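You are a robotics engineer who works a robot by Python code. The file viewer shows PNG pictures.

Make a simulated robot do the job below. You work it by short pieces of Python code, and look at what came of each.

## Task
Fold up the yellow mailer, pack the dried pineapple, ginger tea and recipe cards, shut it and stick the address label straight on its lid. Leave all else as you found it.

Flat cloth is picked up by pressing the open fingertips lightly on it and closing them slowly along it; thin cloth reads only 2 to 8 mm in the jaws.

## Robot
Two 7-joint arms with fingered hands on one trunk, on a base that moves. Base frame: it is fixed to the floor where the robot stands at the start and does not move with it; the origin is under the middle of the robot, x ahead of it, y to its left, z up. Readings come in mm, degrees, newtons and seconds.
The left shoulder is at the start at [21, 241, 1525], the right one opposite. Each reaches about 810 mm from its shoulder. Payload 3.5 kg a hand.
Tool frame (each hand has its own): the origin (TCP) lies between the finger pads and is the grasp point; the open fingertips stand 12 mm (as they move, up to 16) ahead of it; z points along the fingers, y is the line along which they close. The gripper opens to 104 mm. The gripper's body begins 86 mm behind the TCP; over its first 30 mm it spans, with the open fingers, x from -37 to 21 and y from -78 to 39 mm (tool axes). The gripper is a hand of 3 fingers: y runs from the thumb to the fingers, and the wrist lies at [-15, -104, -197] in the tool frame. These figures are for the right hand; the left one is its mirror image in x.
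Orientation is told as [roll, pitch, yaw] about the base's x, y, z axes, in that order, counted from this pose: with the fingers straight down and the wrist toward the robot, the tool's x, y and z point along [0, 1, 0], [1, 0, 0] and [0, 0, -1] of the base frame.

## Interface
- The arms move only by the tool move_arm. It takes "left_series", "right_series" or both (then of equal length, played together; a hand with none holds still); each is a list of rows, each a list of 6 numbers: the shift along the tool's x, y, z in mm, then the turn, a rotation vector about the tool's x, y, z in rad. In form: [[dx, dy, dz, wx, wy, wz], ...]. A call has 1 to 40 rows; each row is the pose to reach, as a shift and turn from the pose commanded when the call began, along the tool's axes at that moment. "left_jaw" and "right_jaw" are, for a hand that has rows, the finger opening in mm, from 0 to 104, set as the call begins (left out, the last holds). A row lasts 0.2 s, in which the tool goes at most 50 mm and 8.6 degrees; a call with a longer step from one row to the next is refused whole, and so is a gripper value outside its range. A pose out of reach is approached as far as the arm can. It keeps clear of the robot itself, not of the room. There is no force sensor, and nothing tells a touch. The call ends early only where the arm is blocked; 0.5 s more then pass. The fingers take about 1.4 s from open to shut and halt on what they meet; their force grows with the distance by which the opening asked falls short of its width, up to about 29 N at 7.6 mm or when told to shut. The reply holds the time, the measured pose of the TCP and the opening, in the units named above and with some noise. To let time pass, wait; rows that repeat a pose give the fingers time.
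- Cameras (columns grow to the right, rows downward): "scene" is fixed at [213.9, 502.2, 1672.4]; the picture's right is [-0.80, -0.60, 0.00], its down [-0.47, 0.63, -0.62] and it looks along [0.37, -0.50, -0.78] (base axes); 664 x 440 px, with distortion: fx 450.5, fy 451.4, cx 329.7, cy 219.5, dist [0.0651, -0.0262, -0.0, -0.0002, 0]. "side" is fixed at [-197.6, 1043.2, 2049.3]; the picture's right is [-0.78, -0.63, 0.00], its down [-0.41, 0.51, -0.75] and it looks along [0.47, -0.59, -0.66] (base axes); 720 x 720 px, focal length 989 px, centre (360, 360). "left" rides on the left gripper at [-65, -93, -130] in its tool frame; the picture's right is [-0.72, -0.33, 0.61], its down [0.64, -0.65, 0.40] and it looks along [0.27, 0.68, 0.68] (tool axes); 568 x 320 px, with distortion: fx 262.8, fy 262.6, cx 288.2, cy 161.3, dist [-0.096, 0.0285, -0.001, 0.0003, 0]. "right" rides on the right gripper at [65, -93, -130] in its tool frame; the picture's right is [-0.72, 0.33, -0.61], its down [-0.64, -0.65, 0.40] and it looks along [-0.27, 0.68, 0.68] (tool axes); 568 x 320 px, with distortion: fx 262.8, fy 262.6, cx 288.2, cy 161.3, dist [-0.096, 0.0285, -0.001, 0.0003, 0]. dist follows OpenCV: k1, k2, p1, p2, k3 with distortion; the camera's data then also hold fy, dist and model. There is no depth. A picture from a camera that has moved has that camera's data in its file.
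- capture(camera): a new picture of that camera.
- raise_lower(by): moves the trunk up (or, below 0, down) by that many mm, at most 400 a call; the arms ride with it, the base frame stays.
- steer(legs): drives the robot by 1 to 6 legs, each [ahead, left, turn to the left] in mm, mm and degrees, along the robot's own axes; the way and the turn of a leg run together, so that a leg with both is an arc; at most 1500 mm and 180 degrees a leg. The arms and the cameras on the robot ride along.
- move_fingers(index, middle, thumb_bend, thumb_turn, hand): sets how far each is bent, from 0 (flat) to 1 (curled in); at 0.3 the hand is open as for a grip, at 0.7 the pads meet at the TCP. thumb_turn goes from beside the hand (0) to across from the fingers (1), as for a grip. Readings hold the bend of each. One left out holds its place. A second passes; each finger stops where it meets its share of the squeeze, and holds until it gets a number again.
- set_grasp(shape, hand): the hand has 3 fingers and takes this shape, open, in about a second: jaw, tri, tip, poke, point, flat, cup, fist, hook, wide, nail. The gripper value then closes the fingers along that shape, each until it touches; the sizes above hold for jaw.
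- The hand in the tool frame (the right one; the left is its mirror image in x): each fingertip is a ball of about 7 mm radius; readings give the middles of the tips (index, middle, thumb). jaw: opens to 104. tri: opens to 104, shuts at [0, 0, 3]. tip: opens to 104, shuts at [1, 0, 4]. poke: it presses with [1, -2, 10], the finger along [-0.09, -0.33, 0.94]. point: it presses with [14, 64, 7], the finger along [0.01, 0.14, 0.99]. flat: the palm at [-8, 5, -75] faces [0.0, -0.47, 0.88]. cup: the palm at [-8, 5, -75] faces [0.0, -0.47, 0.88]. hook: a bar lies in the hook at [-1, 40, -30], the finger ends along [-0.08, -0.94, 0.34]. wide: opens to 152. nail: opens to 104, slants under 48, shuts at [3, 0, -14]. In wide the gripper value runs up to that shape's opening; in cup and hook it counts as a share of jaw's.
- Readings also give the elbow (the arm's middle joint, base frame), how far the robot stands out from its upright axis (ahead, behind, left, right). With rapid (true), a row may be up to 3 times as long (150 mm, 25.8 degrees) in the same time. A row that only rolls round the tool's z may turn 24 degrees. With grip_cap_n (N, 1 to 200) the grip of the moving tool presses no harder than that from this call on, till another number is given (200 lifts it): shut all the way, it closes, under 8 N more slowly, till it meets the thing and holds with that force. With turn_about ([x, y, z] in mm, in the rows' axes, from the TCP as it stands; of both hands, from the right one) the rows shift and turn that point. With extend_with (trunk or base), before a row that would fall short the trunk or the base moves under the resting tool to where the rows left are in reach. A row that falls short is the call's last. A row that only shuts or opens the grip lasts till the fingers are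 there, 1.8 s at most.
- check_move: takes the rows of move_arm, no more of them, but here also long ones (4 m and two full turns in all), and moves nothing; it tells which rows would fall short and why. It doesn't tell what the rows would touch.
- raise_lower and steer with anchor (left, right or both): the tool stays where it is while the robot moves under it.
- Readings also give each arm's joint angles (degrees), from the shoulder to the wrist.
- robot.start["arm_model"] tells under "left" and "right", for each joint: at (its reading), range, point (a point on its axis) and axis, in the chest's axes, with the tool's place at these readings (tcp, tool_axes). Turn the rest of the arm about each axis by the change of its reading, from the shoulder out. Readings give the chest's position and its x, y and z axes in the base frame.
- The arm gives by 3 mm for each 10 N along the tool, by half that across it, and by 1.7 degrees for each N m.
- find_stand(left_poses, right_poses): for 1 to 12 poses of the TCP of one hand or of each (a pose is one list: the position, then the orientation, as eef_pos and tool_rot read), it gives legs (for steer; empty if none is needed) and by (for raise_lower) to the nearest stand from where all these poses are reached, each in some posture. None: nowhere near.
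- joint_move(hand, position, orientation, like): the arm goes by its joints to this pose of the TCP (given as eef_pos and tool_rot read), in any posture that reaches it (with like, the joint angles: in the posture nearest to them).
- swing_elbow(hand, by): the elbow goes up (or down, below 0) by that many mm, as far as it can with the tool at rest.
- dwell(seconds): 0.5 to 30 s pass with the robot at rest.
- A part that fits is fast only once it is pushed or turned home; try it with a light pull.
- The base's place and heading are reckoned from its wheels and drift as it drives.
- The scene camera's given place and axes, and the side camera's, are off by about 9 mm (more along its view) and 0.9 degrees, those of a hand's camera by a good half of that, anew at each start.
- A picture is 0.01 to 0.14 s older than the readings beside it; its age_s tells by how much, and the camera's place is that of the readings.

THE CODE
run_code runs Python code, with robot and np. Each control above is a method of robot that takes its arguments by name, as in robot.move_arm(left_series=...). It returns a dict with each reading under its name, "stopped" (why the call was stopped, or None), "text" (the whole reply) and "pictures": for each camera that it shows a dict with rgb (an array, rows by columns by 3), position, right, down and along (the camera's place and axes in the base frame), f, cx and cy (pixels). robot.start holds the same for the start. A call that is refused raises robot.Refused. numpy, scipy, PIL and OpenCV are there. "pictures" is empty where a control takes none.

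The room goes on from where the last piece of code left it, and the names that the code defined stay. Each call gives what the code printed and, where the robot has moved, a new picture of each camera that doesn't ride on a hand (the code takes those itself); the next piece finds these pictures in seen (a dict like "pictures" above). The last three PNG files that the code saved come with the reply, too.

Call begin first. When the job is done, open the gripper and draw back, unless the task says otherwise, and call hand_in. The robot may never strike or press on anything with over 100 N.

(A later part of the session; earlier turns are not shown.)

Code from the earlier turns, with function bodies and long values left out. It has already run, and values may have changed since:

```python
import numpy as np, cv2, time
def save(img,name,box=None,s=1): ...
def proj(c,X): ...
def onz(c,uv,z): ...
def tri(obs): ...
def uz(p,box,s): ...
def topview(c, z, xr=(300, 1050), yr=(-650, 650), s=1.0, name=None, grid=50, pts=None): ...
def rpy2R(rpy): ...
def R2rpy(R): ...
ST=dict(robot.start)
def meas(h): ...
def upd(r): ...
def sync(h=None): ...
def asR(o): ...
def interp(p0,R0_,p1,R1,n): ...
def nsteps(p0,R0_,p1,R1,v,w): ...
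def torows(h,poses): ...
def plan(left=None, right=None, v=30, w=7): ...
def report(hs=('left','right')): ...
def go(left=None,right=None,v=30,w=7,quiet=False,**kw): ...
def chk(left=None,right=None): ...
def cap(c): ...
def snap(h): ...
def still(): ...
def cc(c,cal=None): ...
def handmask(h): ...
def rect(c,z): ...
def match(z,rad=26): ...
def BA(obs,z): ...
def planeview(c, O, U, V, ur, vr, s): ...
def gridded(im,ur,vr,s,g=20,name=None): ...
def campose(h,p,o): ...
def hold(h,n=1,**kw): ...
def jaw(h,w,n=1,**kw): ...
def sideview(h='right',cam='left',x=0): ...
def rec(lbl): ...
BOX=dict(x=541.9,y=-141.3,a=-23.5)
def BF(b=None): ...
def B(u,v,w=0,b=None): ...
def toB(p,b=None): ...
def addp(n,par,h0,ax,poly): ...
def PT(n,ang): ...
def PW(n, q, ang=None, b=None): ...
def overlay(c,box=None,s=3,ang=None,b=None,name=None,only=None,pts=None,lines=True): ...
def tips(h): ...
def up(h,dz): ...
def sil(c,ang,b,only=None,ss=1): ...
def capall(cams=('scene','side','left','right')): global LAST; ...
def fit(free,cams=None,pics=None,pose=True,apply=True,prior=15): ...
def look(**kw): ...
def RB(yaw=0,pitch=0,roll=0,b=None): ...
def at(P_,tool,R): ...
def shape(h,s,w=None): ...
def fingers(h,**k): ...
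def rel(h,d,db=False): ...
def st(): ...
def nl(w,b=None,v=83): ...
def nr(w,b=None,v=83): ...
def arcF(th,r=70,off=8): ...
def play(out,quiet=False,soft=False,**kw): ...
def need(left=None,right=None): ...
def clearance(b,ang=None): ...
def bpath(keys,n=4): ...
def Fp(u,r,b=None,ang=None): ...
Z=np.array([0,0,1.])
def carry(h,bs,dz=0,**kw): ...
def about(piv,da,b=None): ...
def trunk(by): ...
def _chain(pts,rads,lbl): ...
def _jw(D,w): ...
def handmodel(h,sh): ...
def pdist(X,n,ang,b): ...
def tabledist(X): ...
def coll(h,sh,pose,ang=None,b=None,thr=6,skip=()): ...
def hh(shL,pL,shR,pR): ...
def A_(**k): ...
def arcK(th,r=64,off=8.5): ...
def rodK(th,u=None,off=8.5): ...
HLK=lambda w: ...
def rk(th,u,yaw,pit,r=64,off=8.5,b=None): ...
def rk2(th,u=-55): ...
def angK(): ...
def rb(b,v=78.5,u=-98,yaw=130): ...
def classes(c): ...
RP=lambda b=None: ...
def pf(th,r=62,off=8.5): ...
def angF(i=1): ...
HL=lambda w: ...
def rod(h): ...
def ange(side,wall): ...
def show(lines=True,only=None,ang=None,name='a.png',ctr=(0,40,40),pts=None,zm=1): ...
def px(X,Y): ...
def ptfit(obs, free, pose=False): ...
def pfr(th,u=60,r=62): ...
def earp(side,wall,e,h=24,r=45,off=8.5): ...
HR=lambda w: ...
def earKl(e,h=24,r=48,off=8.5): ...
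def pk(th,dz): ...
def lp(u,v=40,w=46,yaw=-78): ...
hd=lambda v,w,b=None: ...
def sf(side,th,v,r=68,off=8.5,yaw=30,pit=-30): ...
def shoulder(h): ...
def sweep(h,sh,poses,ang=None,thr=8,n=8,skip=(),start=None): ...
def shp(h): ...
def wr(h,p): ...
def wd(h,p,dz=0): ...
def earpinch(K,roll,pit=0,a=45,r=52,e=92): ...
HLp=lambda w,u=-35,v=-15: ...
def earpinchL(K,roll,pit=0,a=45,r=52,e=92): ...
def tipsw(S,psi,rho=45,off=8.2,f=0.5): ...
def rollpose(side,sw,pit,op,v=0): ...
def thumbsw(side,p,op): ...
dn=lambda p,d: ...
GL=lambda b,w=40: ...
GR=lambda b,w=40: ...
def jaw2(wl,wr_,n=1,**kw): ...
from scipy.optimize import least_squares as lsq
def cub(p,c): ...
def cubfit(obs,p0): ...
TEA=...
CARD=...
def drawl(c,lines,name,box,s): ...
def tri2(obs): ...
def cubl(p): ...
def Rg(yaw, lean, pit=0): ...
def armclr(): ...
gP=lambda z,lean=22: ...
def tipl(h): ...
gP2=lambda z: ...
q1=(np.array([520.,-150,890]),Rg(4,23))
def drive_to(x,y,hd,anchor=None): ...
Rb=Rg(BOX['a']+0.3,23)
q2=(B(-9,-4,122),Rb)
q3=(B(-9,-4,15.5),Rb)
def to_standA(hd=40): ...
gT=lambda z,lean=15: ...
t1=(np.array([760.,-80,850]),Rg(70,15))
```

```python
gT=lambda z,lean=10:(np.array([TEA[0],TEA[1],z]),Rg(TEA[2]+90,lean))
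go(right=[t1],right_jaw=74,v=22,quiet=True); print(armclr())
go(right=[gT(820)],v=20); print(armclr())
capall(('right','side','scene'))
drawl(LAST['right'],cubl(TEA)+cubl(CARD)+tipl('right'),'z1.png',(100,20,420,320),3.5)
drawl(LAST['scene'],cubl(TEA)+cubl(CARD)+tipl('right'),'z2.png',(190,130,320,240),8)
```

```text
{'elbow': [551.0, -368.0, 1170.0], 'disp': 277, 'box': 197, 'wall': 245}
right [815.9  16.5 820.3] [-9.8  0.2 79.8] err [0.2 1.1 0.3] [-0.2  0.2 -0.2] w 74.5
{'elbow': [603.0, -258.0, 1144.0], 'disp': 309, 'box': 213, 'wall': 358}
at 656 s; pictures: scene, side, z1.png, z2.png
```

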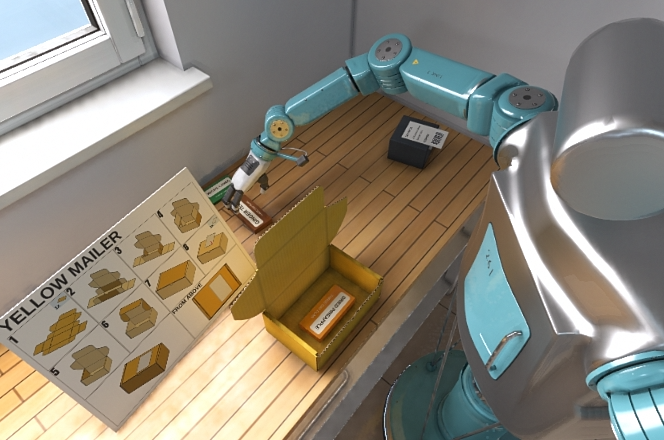

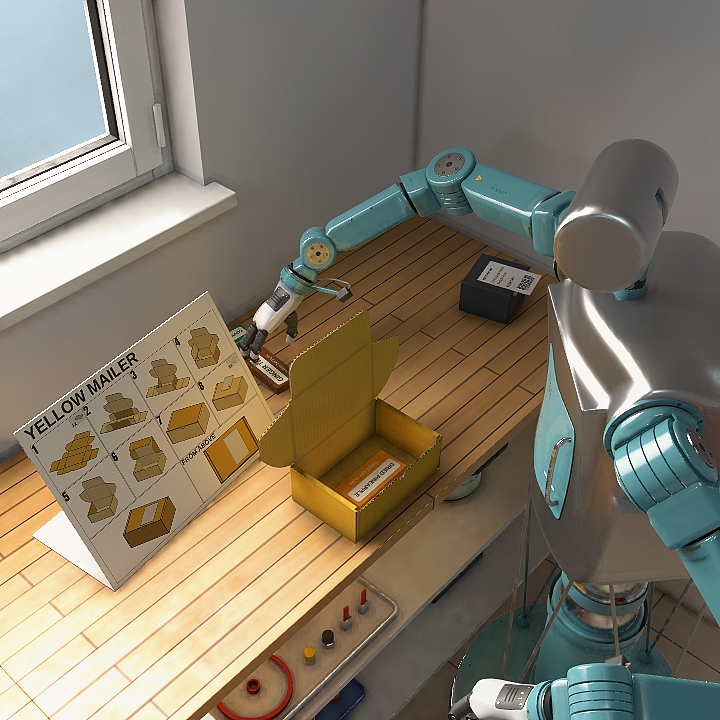

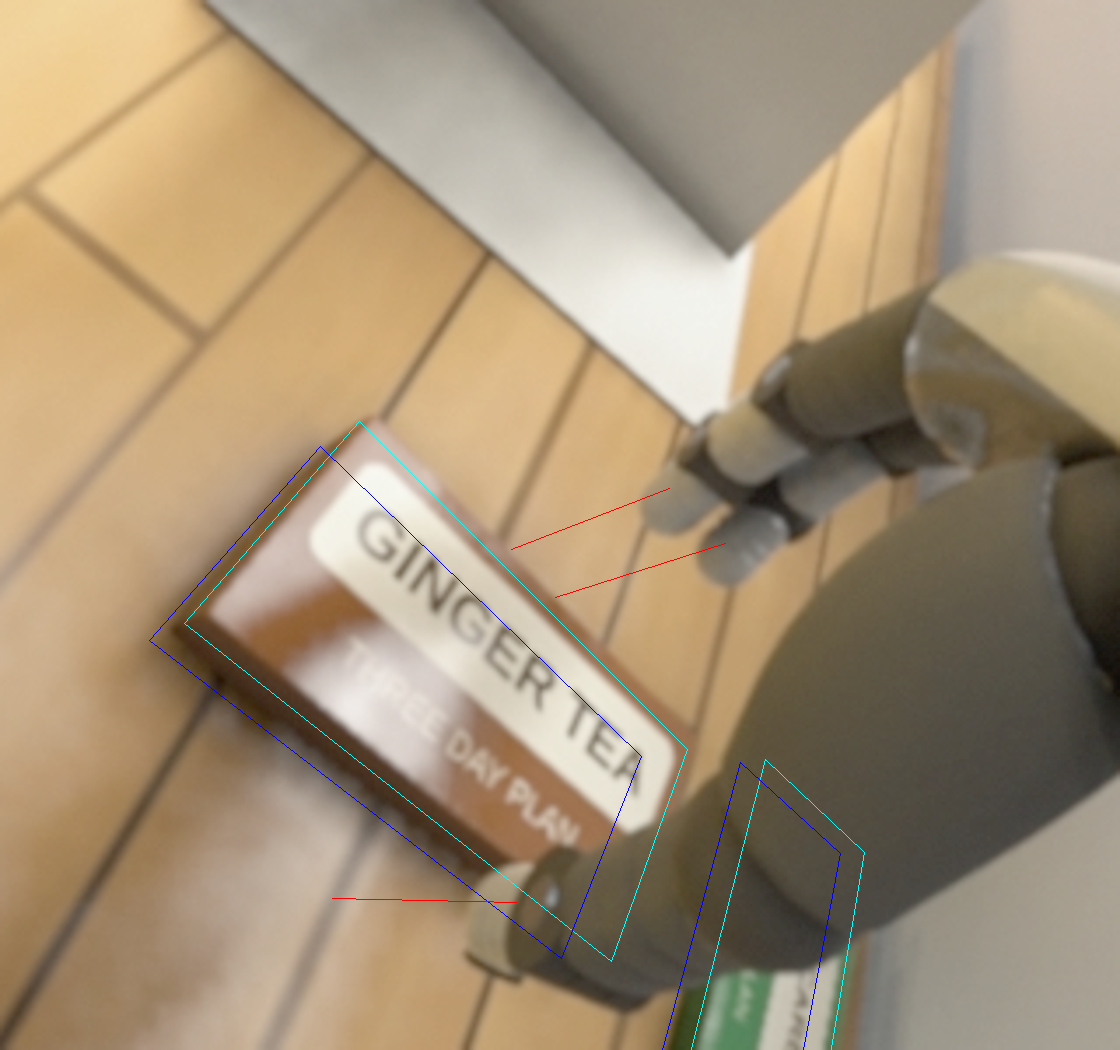

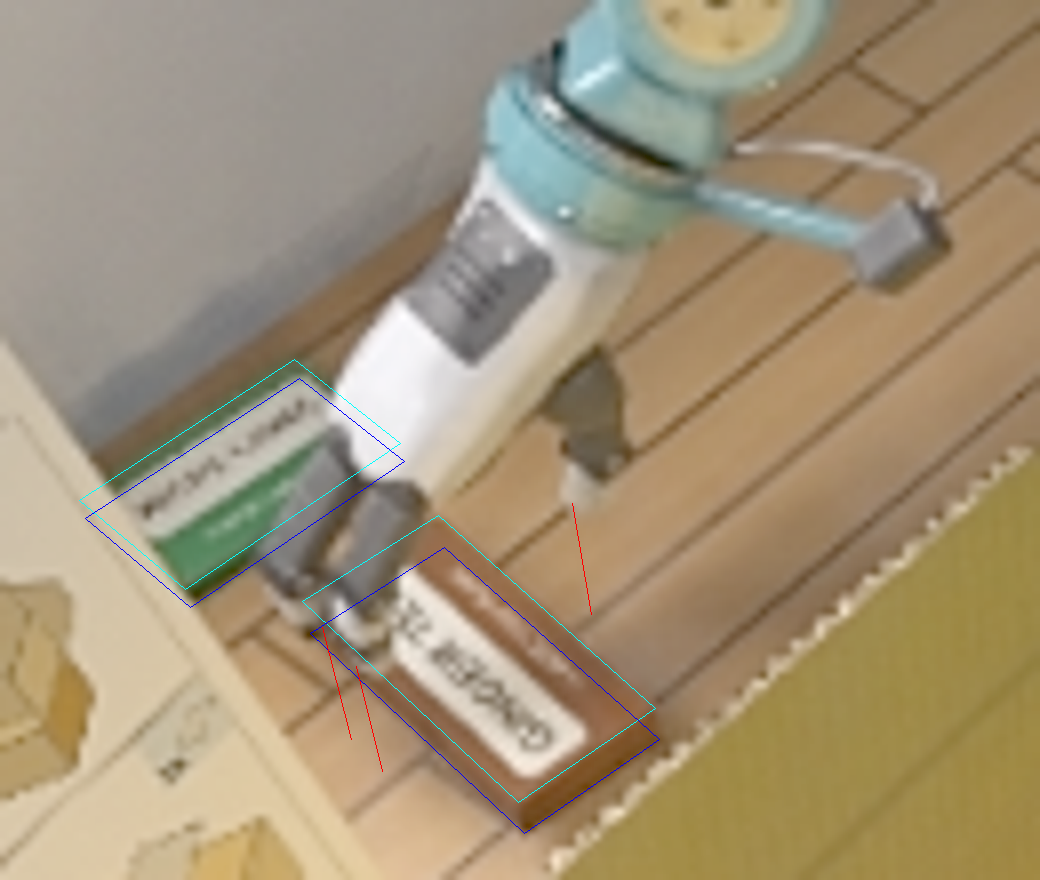

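```python
gT2=lambda z:(np.array([TEA[0]-1,TEA[1]+2,z]),Rg(TEA[2]+90,10))
go(right=[gT2(795),gT2(774)],v=7); print(np.round(tips('right'),1))
jaw('right',0,grip_cap_n=15); print(ST['right_grip_width'],np.round(tips('right'),1))
GRIP_T=meas('right')
go(right=[gT2(800)],v=6,quiet=True); go(right=[(gT2(835)[0]+[-5,-15,0],gT2(0)[1])],v=12); print(ST['right_grip_width'])
capall(('right','side','scene'))
save(LAST['right']['rgb'],'r.png',s=2)
```

```text
right [816.5  17.7 775.2] [-9.9  0.2 79.8] err [1.8 0.3 1.2] [-0.2  0.1 -0.2] w 74.5
[[818.2  62.  769.8]
 [835.3  58.2 772.7]
 [808.4 -27.1 772.1]]
49.7 [[817.1  49.1 769.6]
 [832.1  46.3 773.5]
 [810.9 -16.  772.7]]
right [812.    2.2 835.1] [-9.9  0.2 79.8] err [ 2.3 -0.2  0.1] [-0.2  0.1 -0.2] w 48.3
48.3
at 663 s; pictures: scene, side, r.png
```

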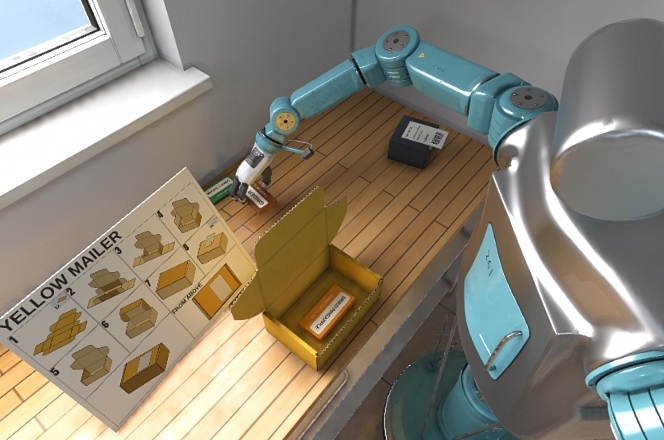

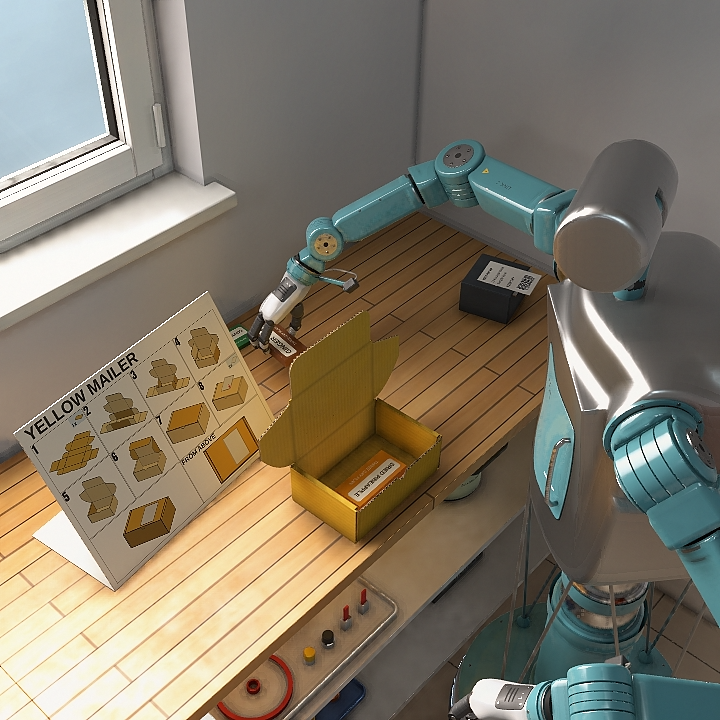

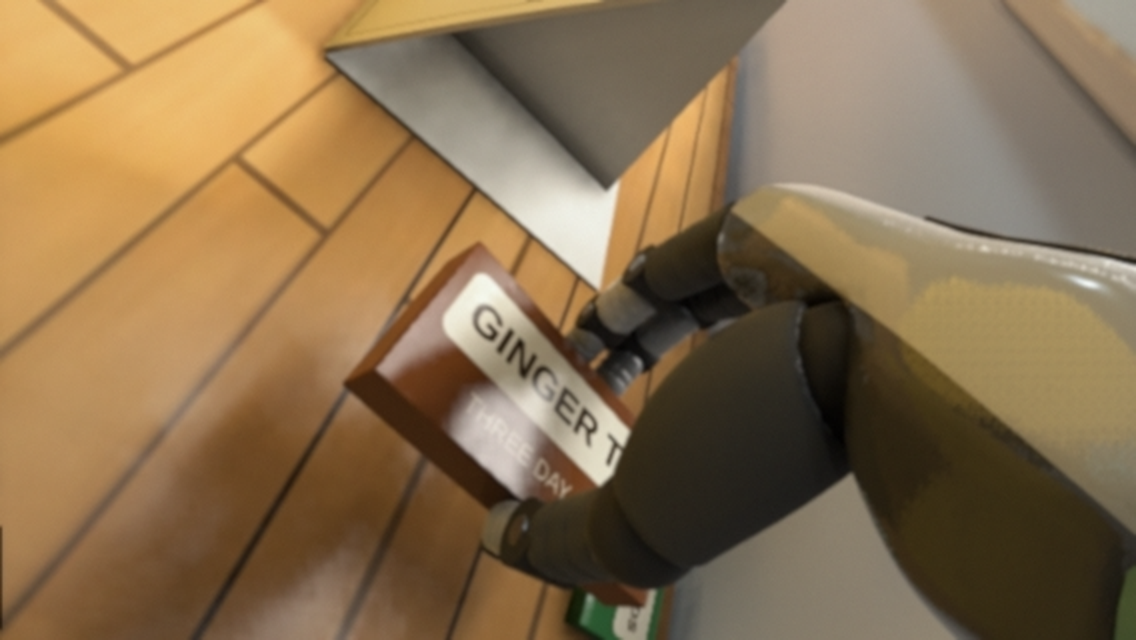

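```python
def to_standB(yaw,lean):
    for h in (23,6.3):
        assert drive_to(100,-45,h,anchor='right') is None
        print(armclr(),ST['right_grip_width'])
    p=(np.array([520.,-160,895]),Rg(yaw,lean))
    assert need(right=[p])
    go(right=[p],v=22,quiet=True); print(armclr())
    assert drive_to(50,145,6.3) is None
    print(armclr(),ST['right_grip_width'])
ps=[(np.array([780.,-110,860]),Rg(65,10)),(np.array([670.,-200,880]),Rg(20,10))]
print(need(right=ps))
go(right=ps,v=22,w=6,quiet=True); print(armclr())
r=robot.swing_elbow(hand='right',by=1020-ST['right_elbow'][2]); upd(r); print(armclr())
to_standB(4,10)
capall()
# pineapple in the tray
PINB=np.array([*B(0,-7,0)[:2],BOX['a'],58,127,20.])
def cubl(p,z0=0):
    c=lambda *k:cub(p,k)+Z*z0
    top=[c(1,1,1),c(1,-1,1),c(-1,-1,1),c(-1,1,1),c(1,1,1)]; bot=[q-Z*p[5] for q in top]
    return [(top,'cyan'),(bot,'blue')]
drawl(LAST['right'],cubl(PINB,2.5),'z1.png',(0,0,400,260),3)
drawl(LAST['side'],cubl(PINB,2.5),'z2.png',(280,390,460,550),6)
```

```text
True
{'elbow': [447.0, -459.0, 1160.0], 'disp': 269, 'box': 212, 'wall': 151}
{'elbow': [394.0, -432.0, 1021.0], 'disp': 194, 'box': 212, 'wall': 176}
drive None [105.3, -43.1, 22.8] [ 672. -202.  880.] [183. 452. 904.]
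{'elbow': [482.0, -448.0, 1214.0], 'disp': 277, 'box': 211, 'wall': 163} 47.8
drive None [95.0, -50.6, 6.3] [ 671. -201.  880.] [315. 407. 904.]
{'elbow': [458.0, -424.0, 1229.0], 'disp': 277, 'box': 210, 'wall': 186} 47.8
{'elbow': [472.0, -402.0, 1199.0], 'disp': 316, 'box': 229, 'wall': 209}
drive None [54.9, 146.9, 6.6] [475.  34. 895.] [268. 602. 904.]
{'elbow': [428.0, -207.0, 1203.0], 'disp': 398, 'box': 199, 'wall': 401} 47.8
at 679 s; pictures: scene, side, z1.png, z2.png
```

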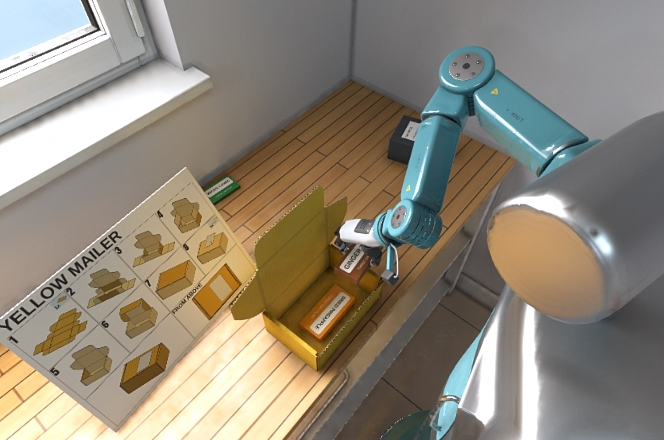

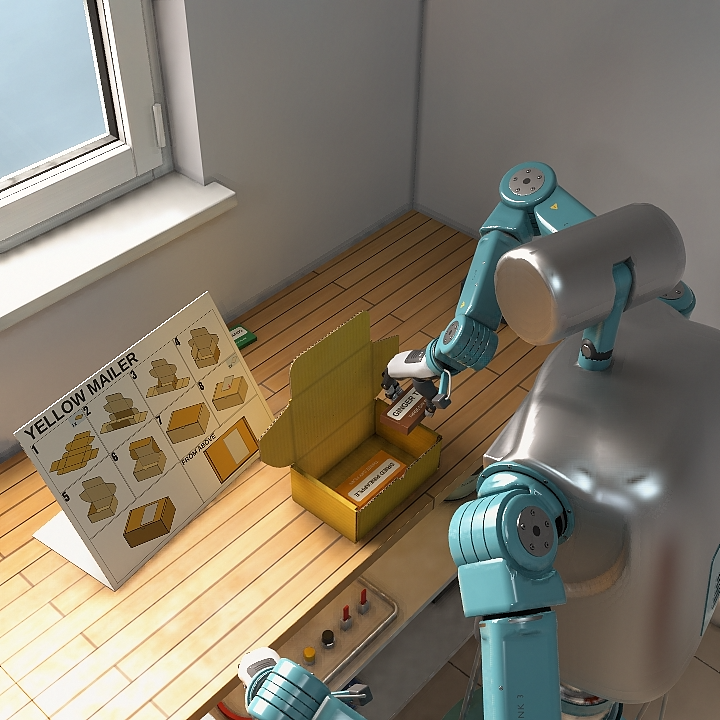

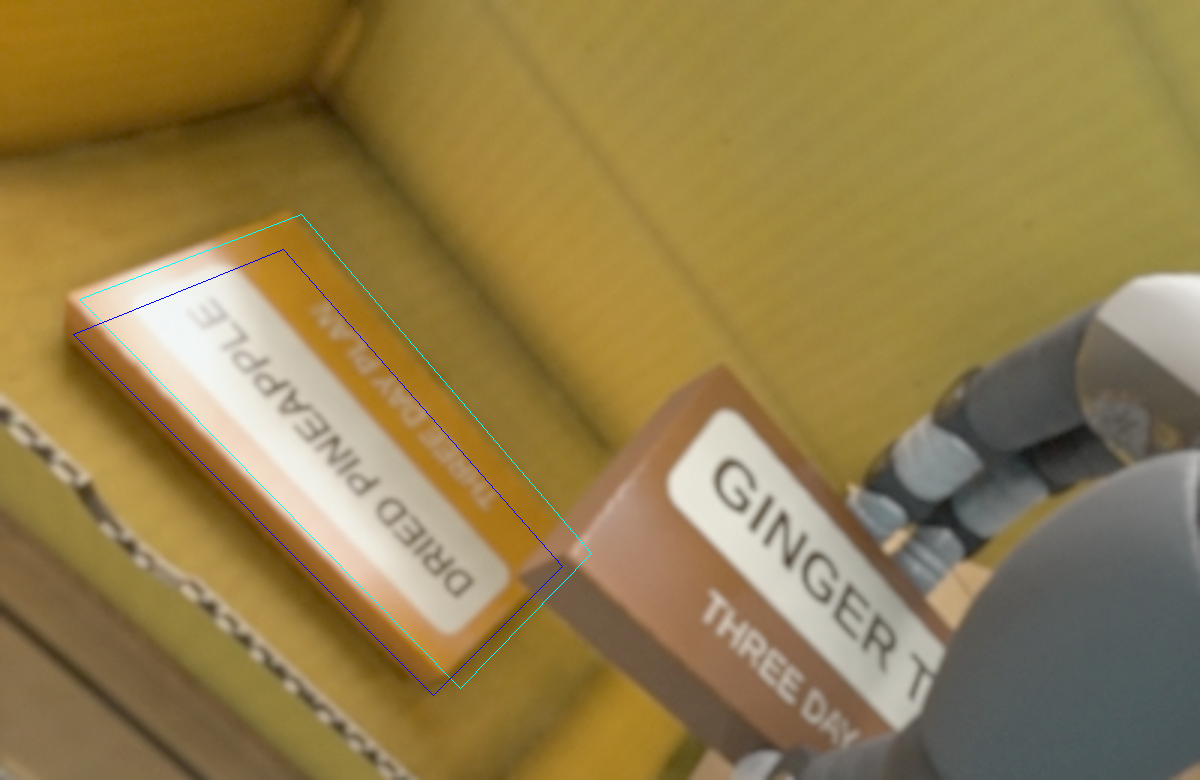

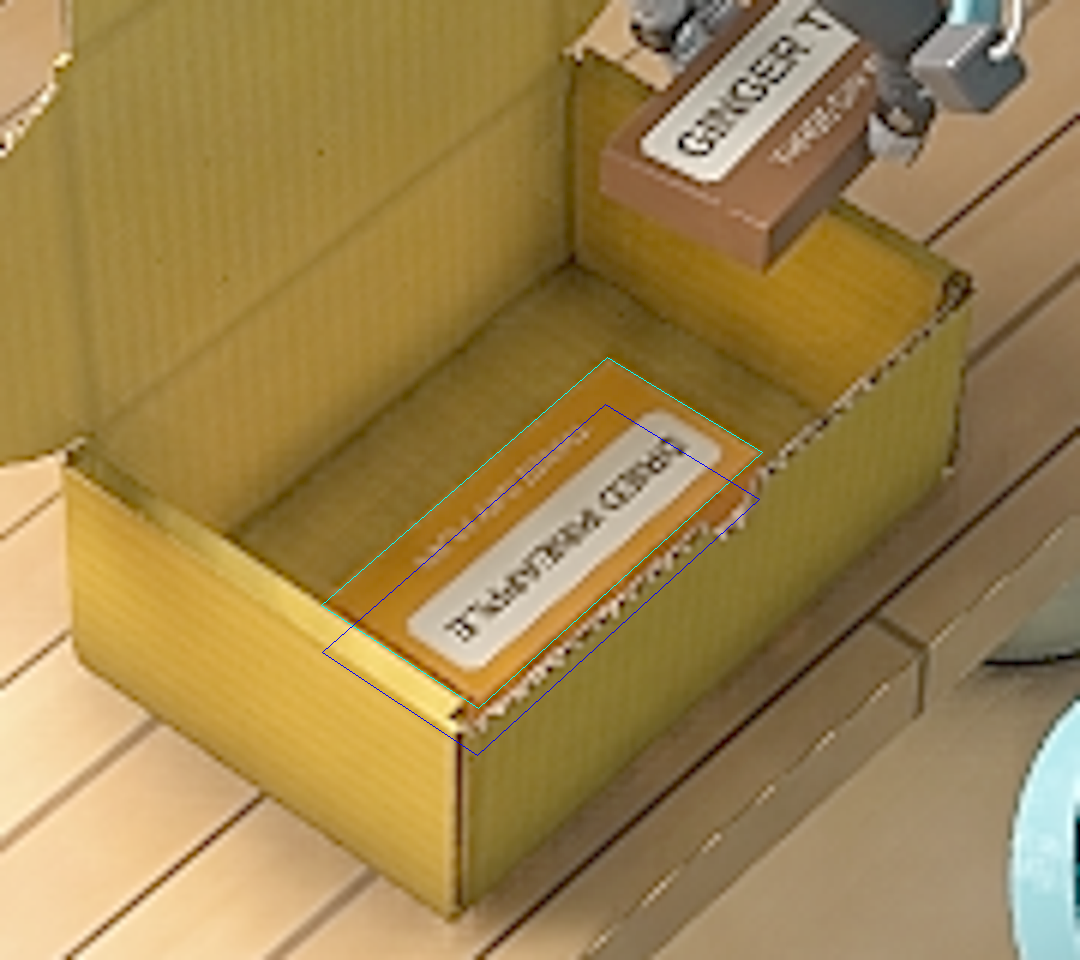

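```python
Rb=Rg(BOX['a'],10)
q2=(B(-2,-8,125),Rb); q3=(B(-2,-8,33),Rb)
print(need(right=[q2,q3]),sweep('right',56,[q2,q3],thr=10))
go(right=[q2],v=20,quiet=True); print(armclr())
go(right=[(B(-2,-8,50),Rb)],v=12,quiet=True); print(armclr())
go(right=[q3],v=4); print(ST['right_grip_width'])
jaw('right',68)
go(right=[(B(-2,-9,65),Rb),(B(-2,-18,135),Rb)],v=12); print(armclr())
look(ctr=(0,0,40),zm=1.3,lines=False)
```

```text
True {}
{'elbow': [452.0, -102.0, 1183.0], 'disp': 435, 'box': 172, 'wall': 508}
{'elbow': [449.0, -90.0, 1138.0], 'disp': 409, 'box': 153, 'wall': 513}
right [482.  126.6 797.7] [-9.8  0.  -2. ] err [-1.7 -1.   1.4] [ 0.2 -0.  -0. ] w 47.7
47.7
right [473.4 127.6 898.6] [-9.8 -0.1 -2. ] err [-0.3 -0.3  0.3] [ 0.2 -0.1 -0. ] w 69.7
{'elbow': [452.0, -104.0, 1170.0], 'disp': 423, 'box': 176, 'wall': 506}
at 687 s; pictures: scene, side, a.png
```

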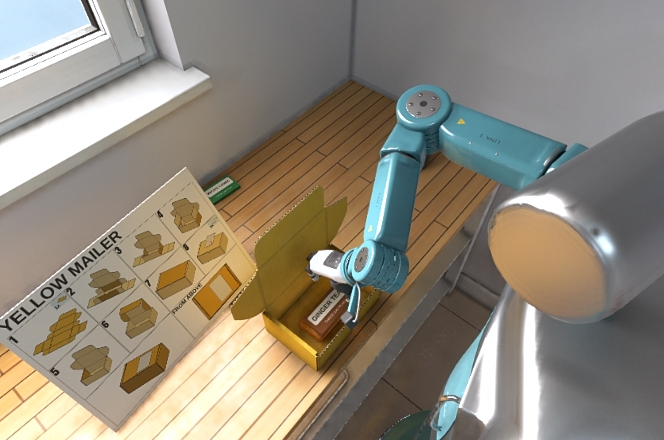

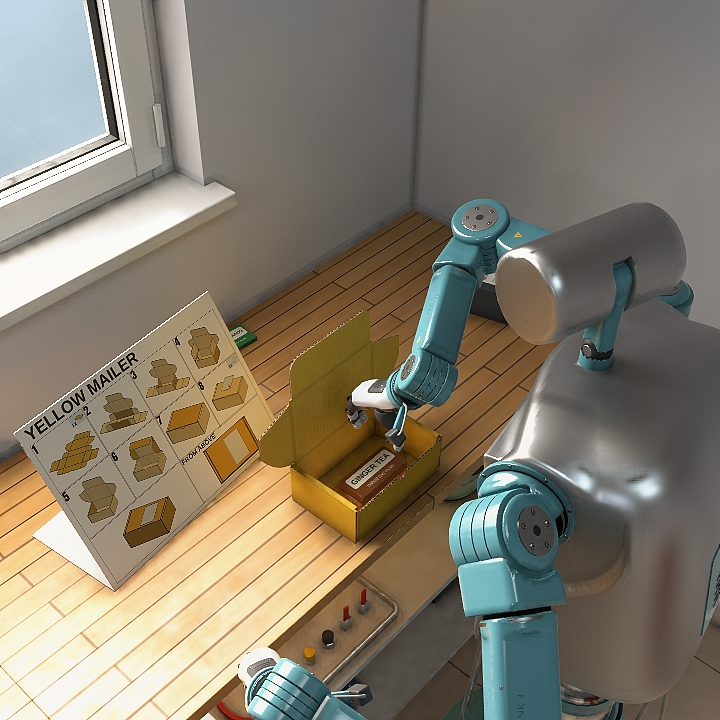

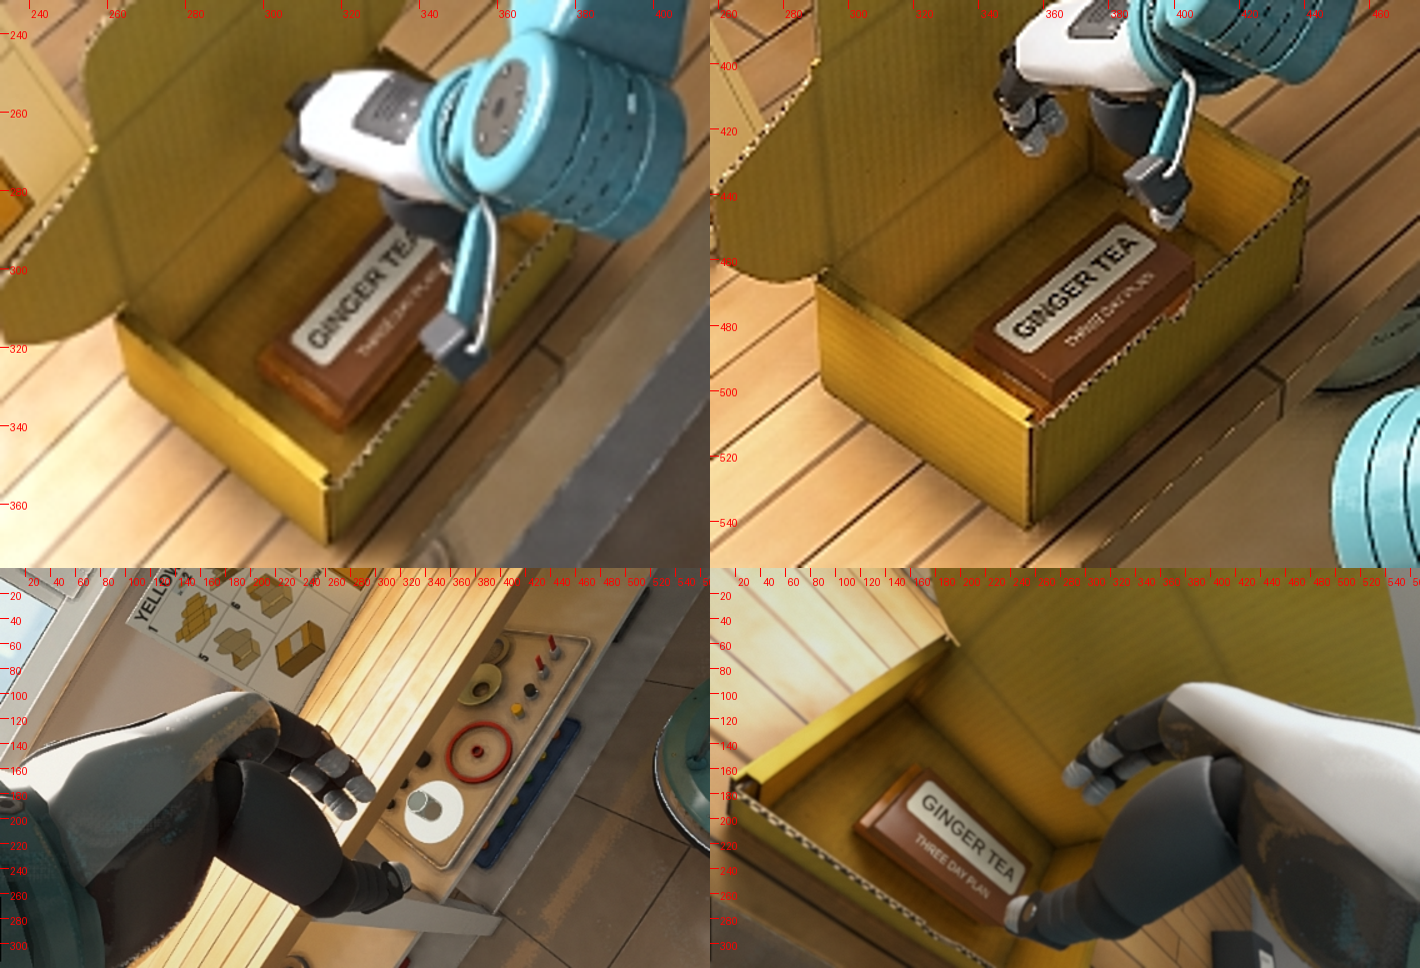

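```python
to_standA(47)
trunk(-48); print(armclr(),shp('right'))
gC=lambda z,lean=21,dx=0,dy=0:(np.array([CARD[0]+dx,CARD[1]+dy,z]),Rg(CARD[2]+90,lean,-1.5))
t1=(np.array([790.,-70,840]),Rg(75,20))
print([wd('right',p) for p in (t1,gC(805),gC(775))],need(right=[t1,gC(805,dx=-40),gC(805),gC(775)]))
def handpts(h,sh,p):
    P_,l_=handmodel(h,sh); return np.array(p[0])+P_[:,:3]@asR(p[1]).T,P_[:,3],l_
for p in (gC(805),gC(775)):
    X,r_,l_=handpts('right',104,p); d=(985+0.066*X[:,1]-X[:,0]-r_); print('wall',d.min().round(),l_[d.argmin()],'top',(X[:,2]+r_).max().round(),'ymax',(X[:,1]+r_).max().round())
```

```text
drive None [97.3, -44.3, 6.6] [ 512. -161.  901.] [315. 413. 905.]
{'elbow': [475.0, -397.0, 1192.0], 'disp': 317, 'box': 236, 'wall': 214}
{'elbow': [432.0, -462.0, 1200.0], 'disp': 257, 'box': 234, 'wall': 147}
drive None [101.3, -46.4, 22.8] [ 659. -207.  878.] [182. 456. 904.]
{'elbow': [437.0, -484.0, 1182.0], 'disp': 254, 'box': 238, 'wall': 125}
drive None [99.4, -39.8, 47.0] [ 660. -205.  878.] [-32. 445. 905.]
{'elbow': [387.0, -451.0, 1164.0], 'disp': 255, 'box': 237, 'wall': 156}
stopped None [144.0, 4.9, 1140.5]
left [-31.9 444.5 905.3] [ 0.2 -0.1 16.8] err [ 0.1 -0.3  0.5] [ 0.   0.  -0.1] w 41.5
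right [ 658.7 -205.1  878.7] [-15.2  -0.1  44.8] err [-0.9  0.1  0.2] [-0.1 -0.1 -0. ] w 69.7
{'elbow': [370.0, -447.0, 1151.0], 'disp': 254, 'box': 237, 'wall': 160} [ 333.2155 -144.8512 1136.79  ]
[393, 556, 565] True
wall 25.0 mid2 top 1042.0 ymax 75.0
wall 25.0 mid2 top 1012.0 ymax 75.0
at 700 s; pictures: scene, side
```

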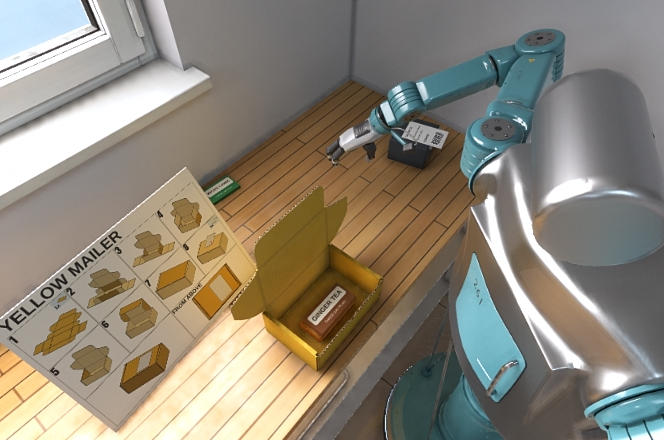

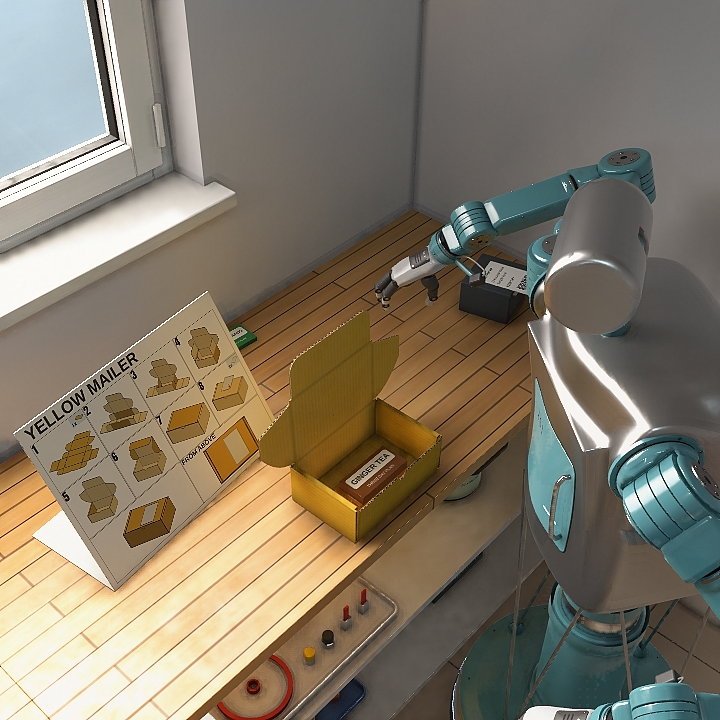

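```python
shape('right','tip',104)
go(right=[t1],v=22,quiet=True); print(armclr())
go(right=[gC(798,dx=-60)],v=15,quiet=True); print(armclr())
capall(('right',)); drawl(LAST['right'],cubl(CARD)+tipl('right'),'z3.png',(100,20,420,320),3)
go(right=[gC(795)],v=10); print(armclr(),np.round(tips('right'),1))
capall(('right','side','scene'))
drawl(LAST['right'],cubl(CARD)+tipl('right'),'z1.png',(100,20,420,320),3.5)
drawl(LAST['scene'],cubl(CARD)+tipl('right'),'z2.png',(180,110,310,220),8)
```

```text
right tip [0.31, 0.93, 0.34, 0.97] [[0.5, 57.1, 3.6], [-9.4, -3.0, -47.8], [0.5, -60.4, 0.2]]
{'elbow': [547.0, -359.0, 1136.0], 'disp': 263, 'box': 201, 'wall': 254}
{'elbow': [612.0, -261.0, 1104.0], 'disp': 274, 'box': 219, 'wall': 355}
right [9.382e+02 1.000e-01 7.952e+02] [-20.8  -1.6  82.9] err [-0.1  0.5  0.2] [ 0.1  0.2 -0. ] w 95.6
{'elbow': [621.0, -198.0, 1074.0], 'disp': 287, 'box': 195, 'wall': 419} [[946.1  56.7 793.3]
 [929.5  -3.2 843.1]
 [930.3 -59.8 793.1]]
at 709 s; pictures: scene, side, z3.png, z1.png, z2.png
```

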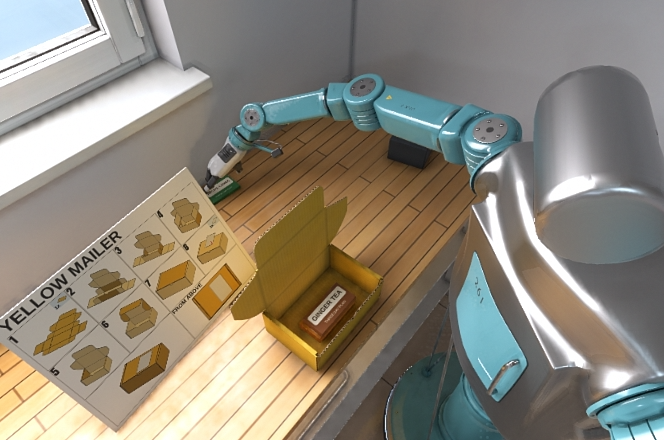

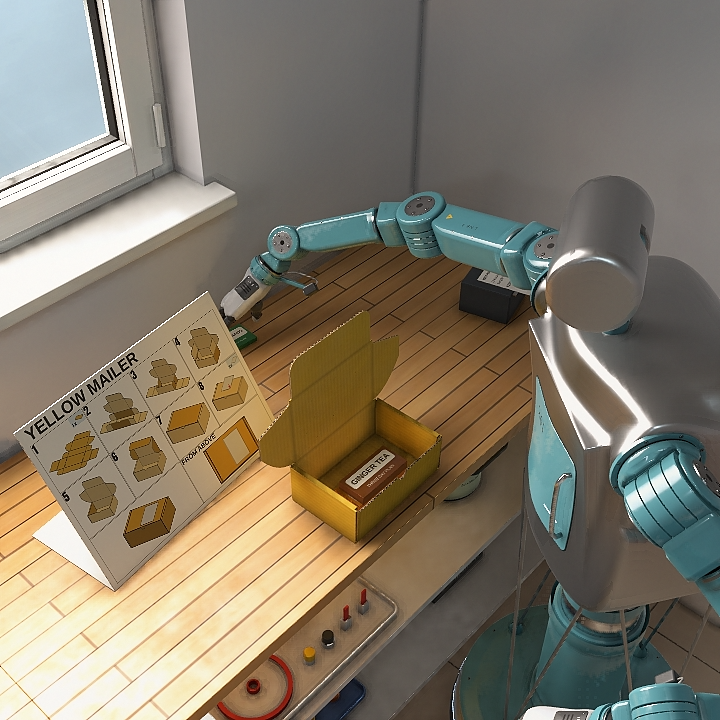

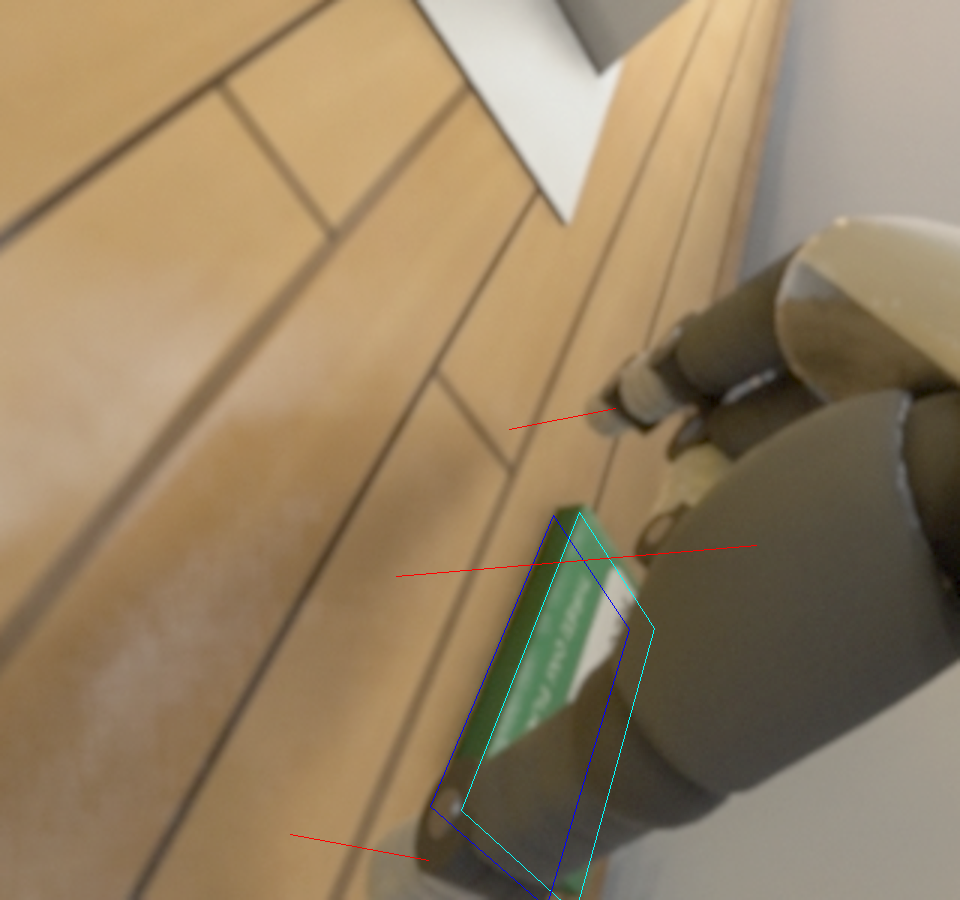

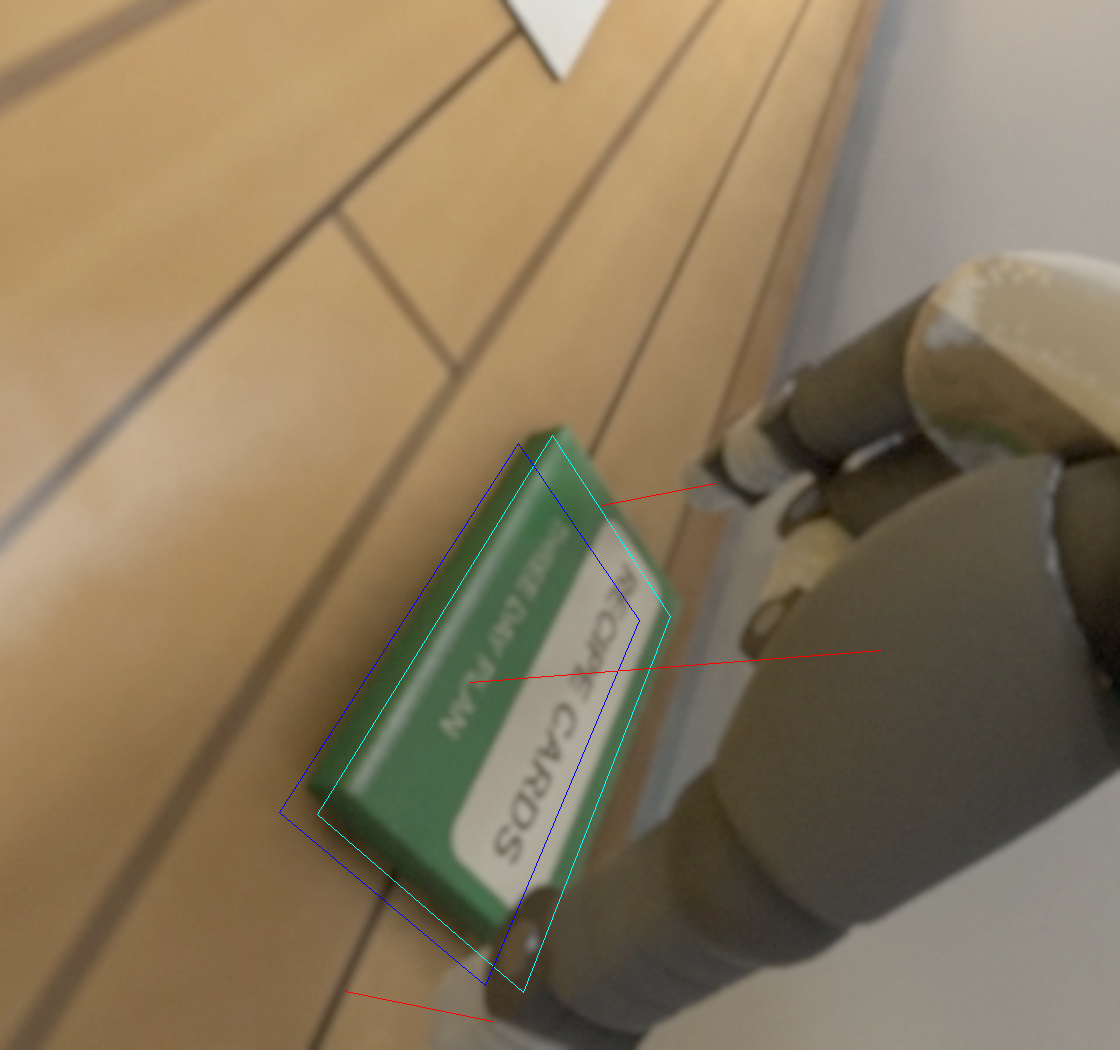

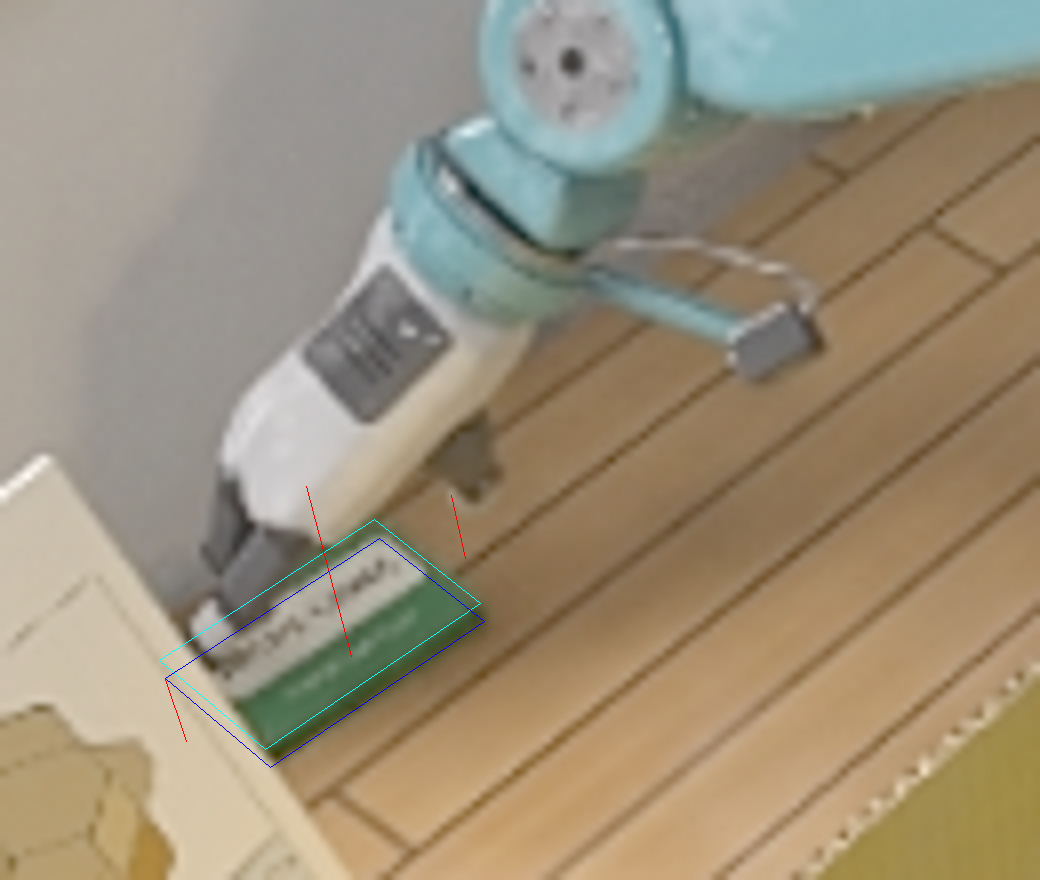

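```python
CR=cc(LAST['right'])
pts={(-1,1,1):(565,425),(1,1,1):(682,605),(-1,-1,1):(345,790),(-1,1,0):(528,435),(-1,-1,0):(308,785)}
def res(q):
    p=[q[0],q[1],q[2],57,q[3],q[4]]
    return np.concatenate([np.ravel(proj(CR,cub(p,c)[None]))-(np.array([100,20])+np.array(uv)/3.5-0.5) for c,uv in pts.items()])
r=lsq(res,[938,0,-7,91,9]); print(r.x.round(1),r.fun.round(1))
CARD=np.array([r.x[0],r.x[1],r.x[2],57,r.x[3],r.x[4]])
print(need(right=[gC(772,dy=1.5)]))
```

```text
[940.3   4.7  -6.7  89.7   9.7] [-0.2  0.2 -0.4 -0.   0.5 -0.5  0.4 -0.1 -0.5  0.6]
True
at 711 s; pictures: scene, side
```

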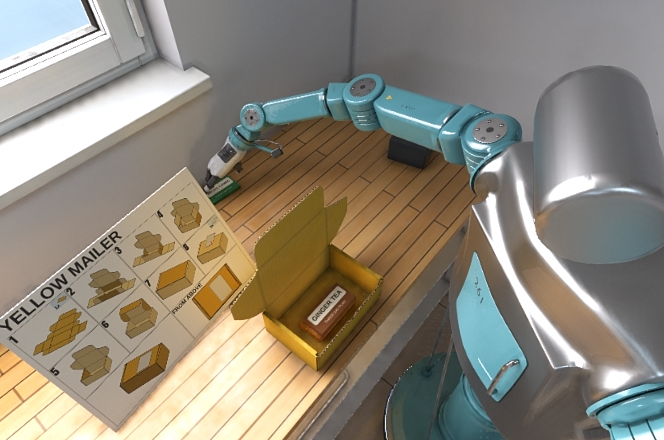

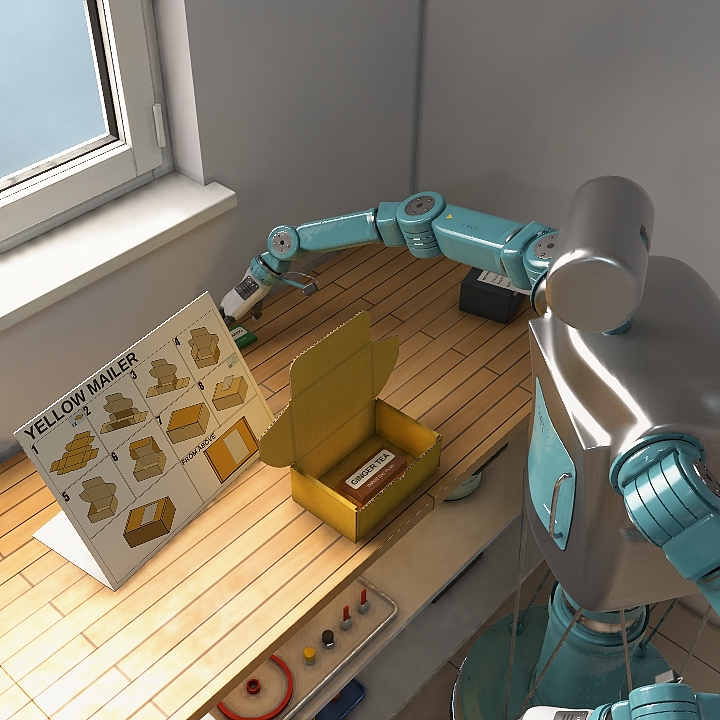

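```python
go(right=[gC(785,dy=1.3)],v=6,quiet=True); go(right=[gC(770.3,dy=1.3)],v=3); print(np.round(tips('right'),1),ST['right_fingertips'])
jaw('right',60,grip_cap_n=12); robot.dwell(seconds=0.5); still(); print(ST['right_grip_width'],np.round(tips('right'),1),ST['right_fingertips'])
capall(('right',)); drawl(LAST['right'],cubl(CARD),'z1.png',(100,20,420,320),3.5)
```

```text
right [939.6   6.4 770.2] [-20.9  -1.4  83.4] err [-0.7  0.4 -0.1] [-0.1  0.1  0.1] w 95.7
[[947.   63.1 768.1]
 [930.9   3.2 818.1]
 [932.3 -53.5 768.4]] [[0.5, 57.1, 3.6], [-9.4, -3.0, -47.8], [0.5, -60.4, 0.2]]
90.3 [[948.5  57.8 768. ]
 [928.4   4.8 828. ]
 [938.  -45.  767.5]] [[0.4, 51.1, 4.4], [-8.5, -2.6, -57.6], [-1.7, -52.2, 3.4]]
at 718 s; pictures: scene, side, z1.png
```

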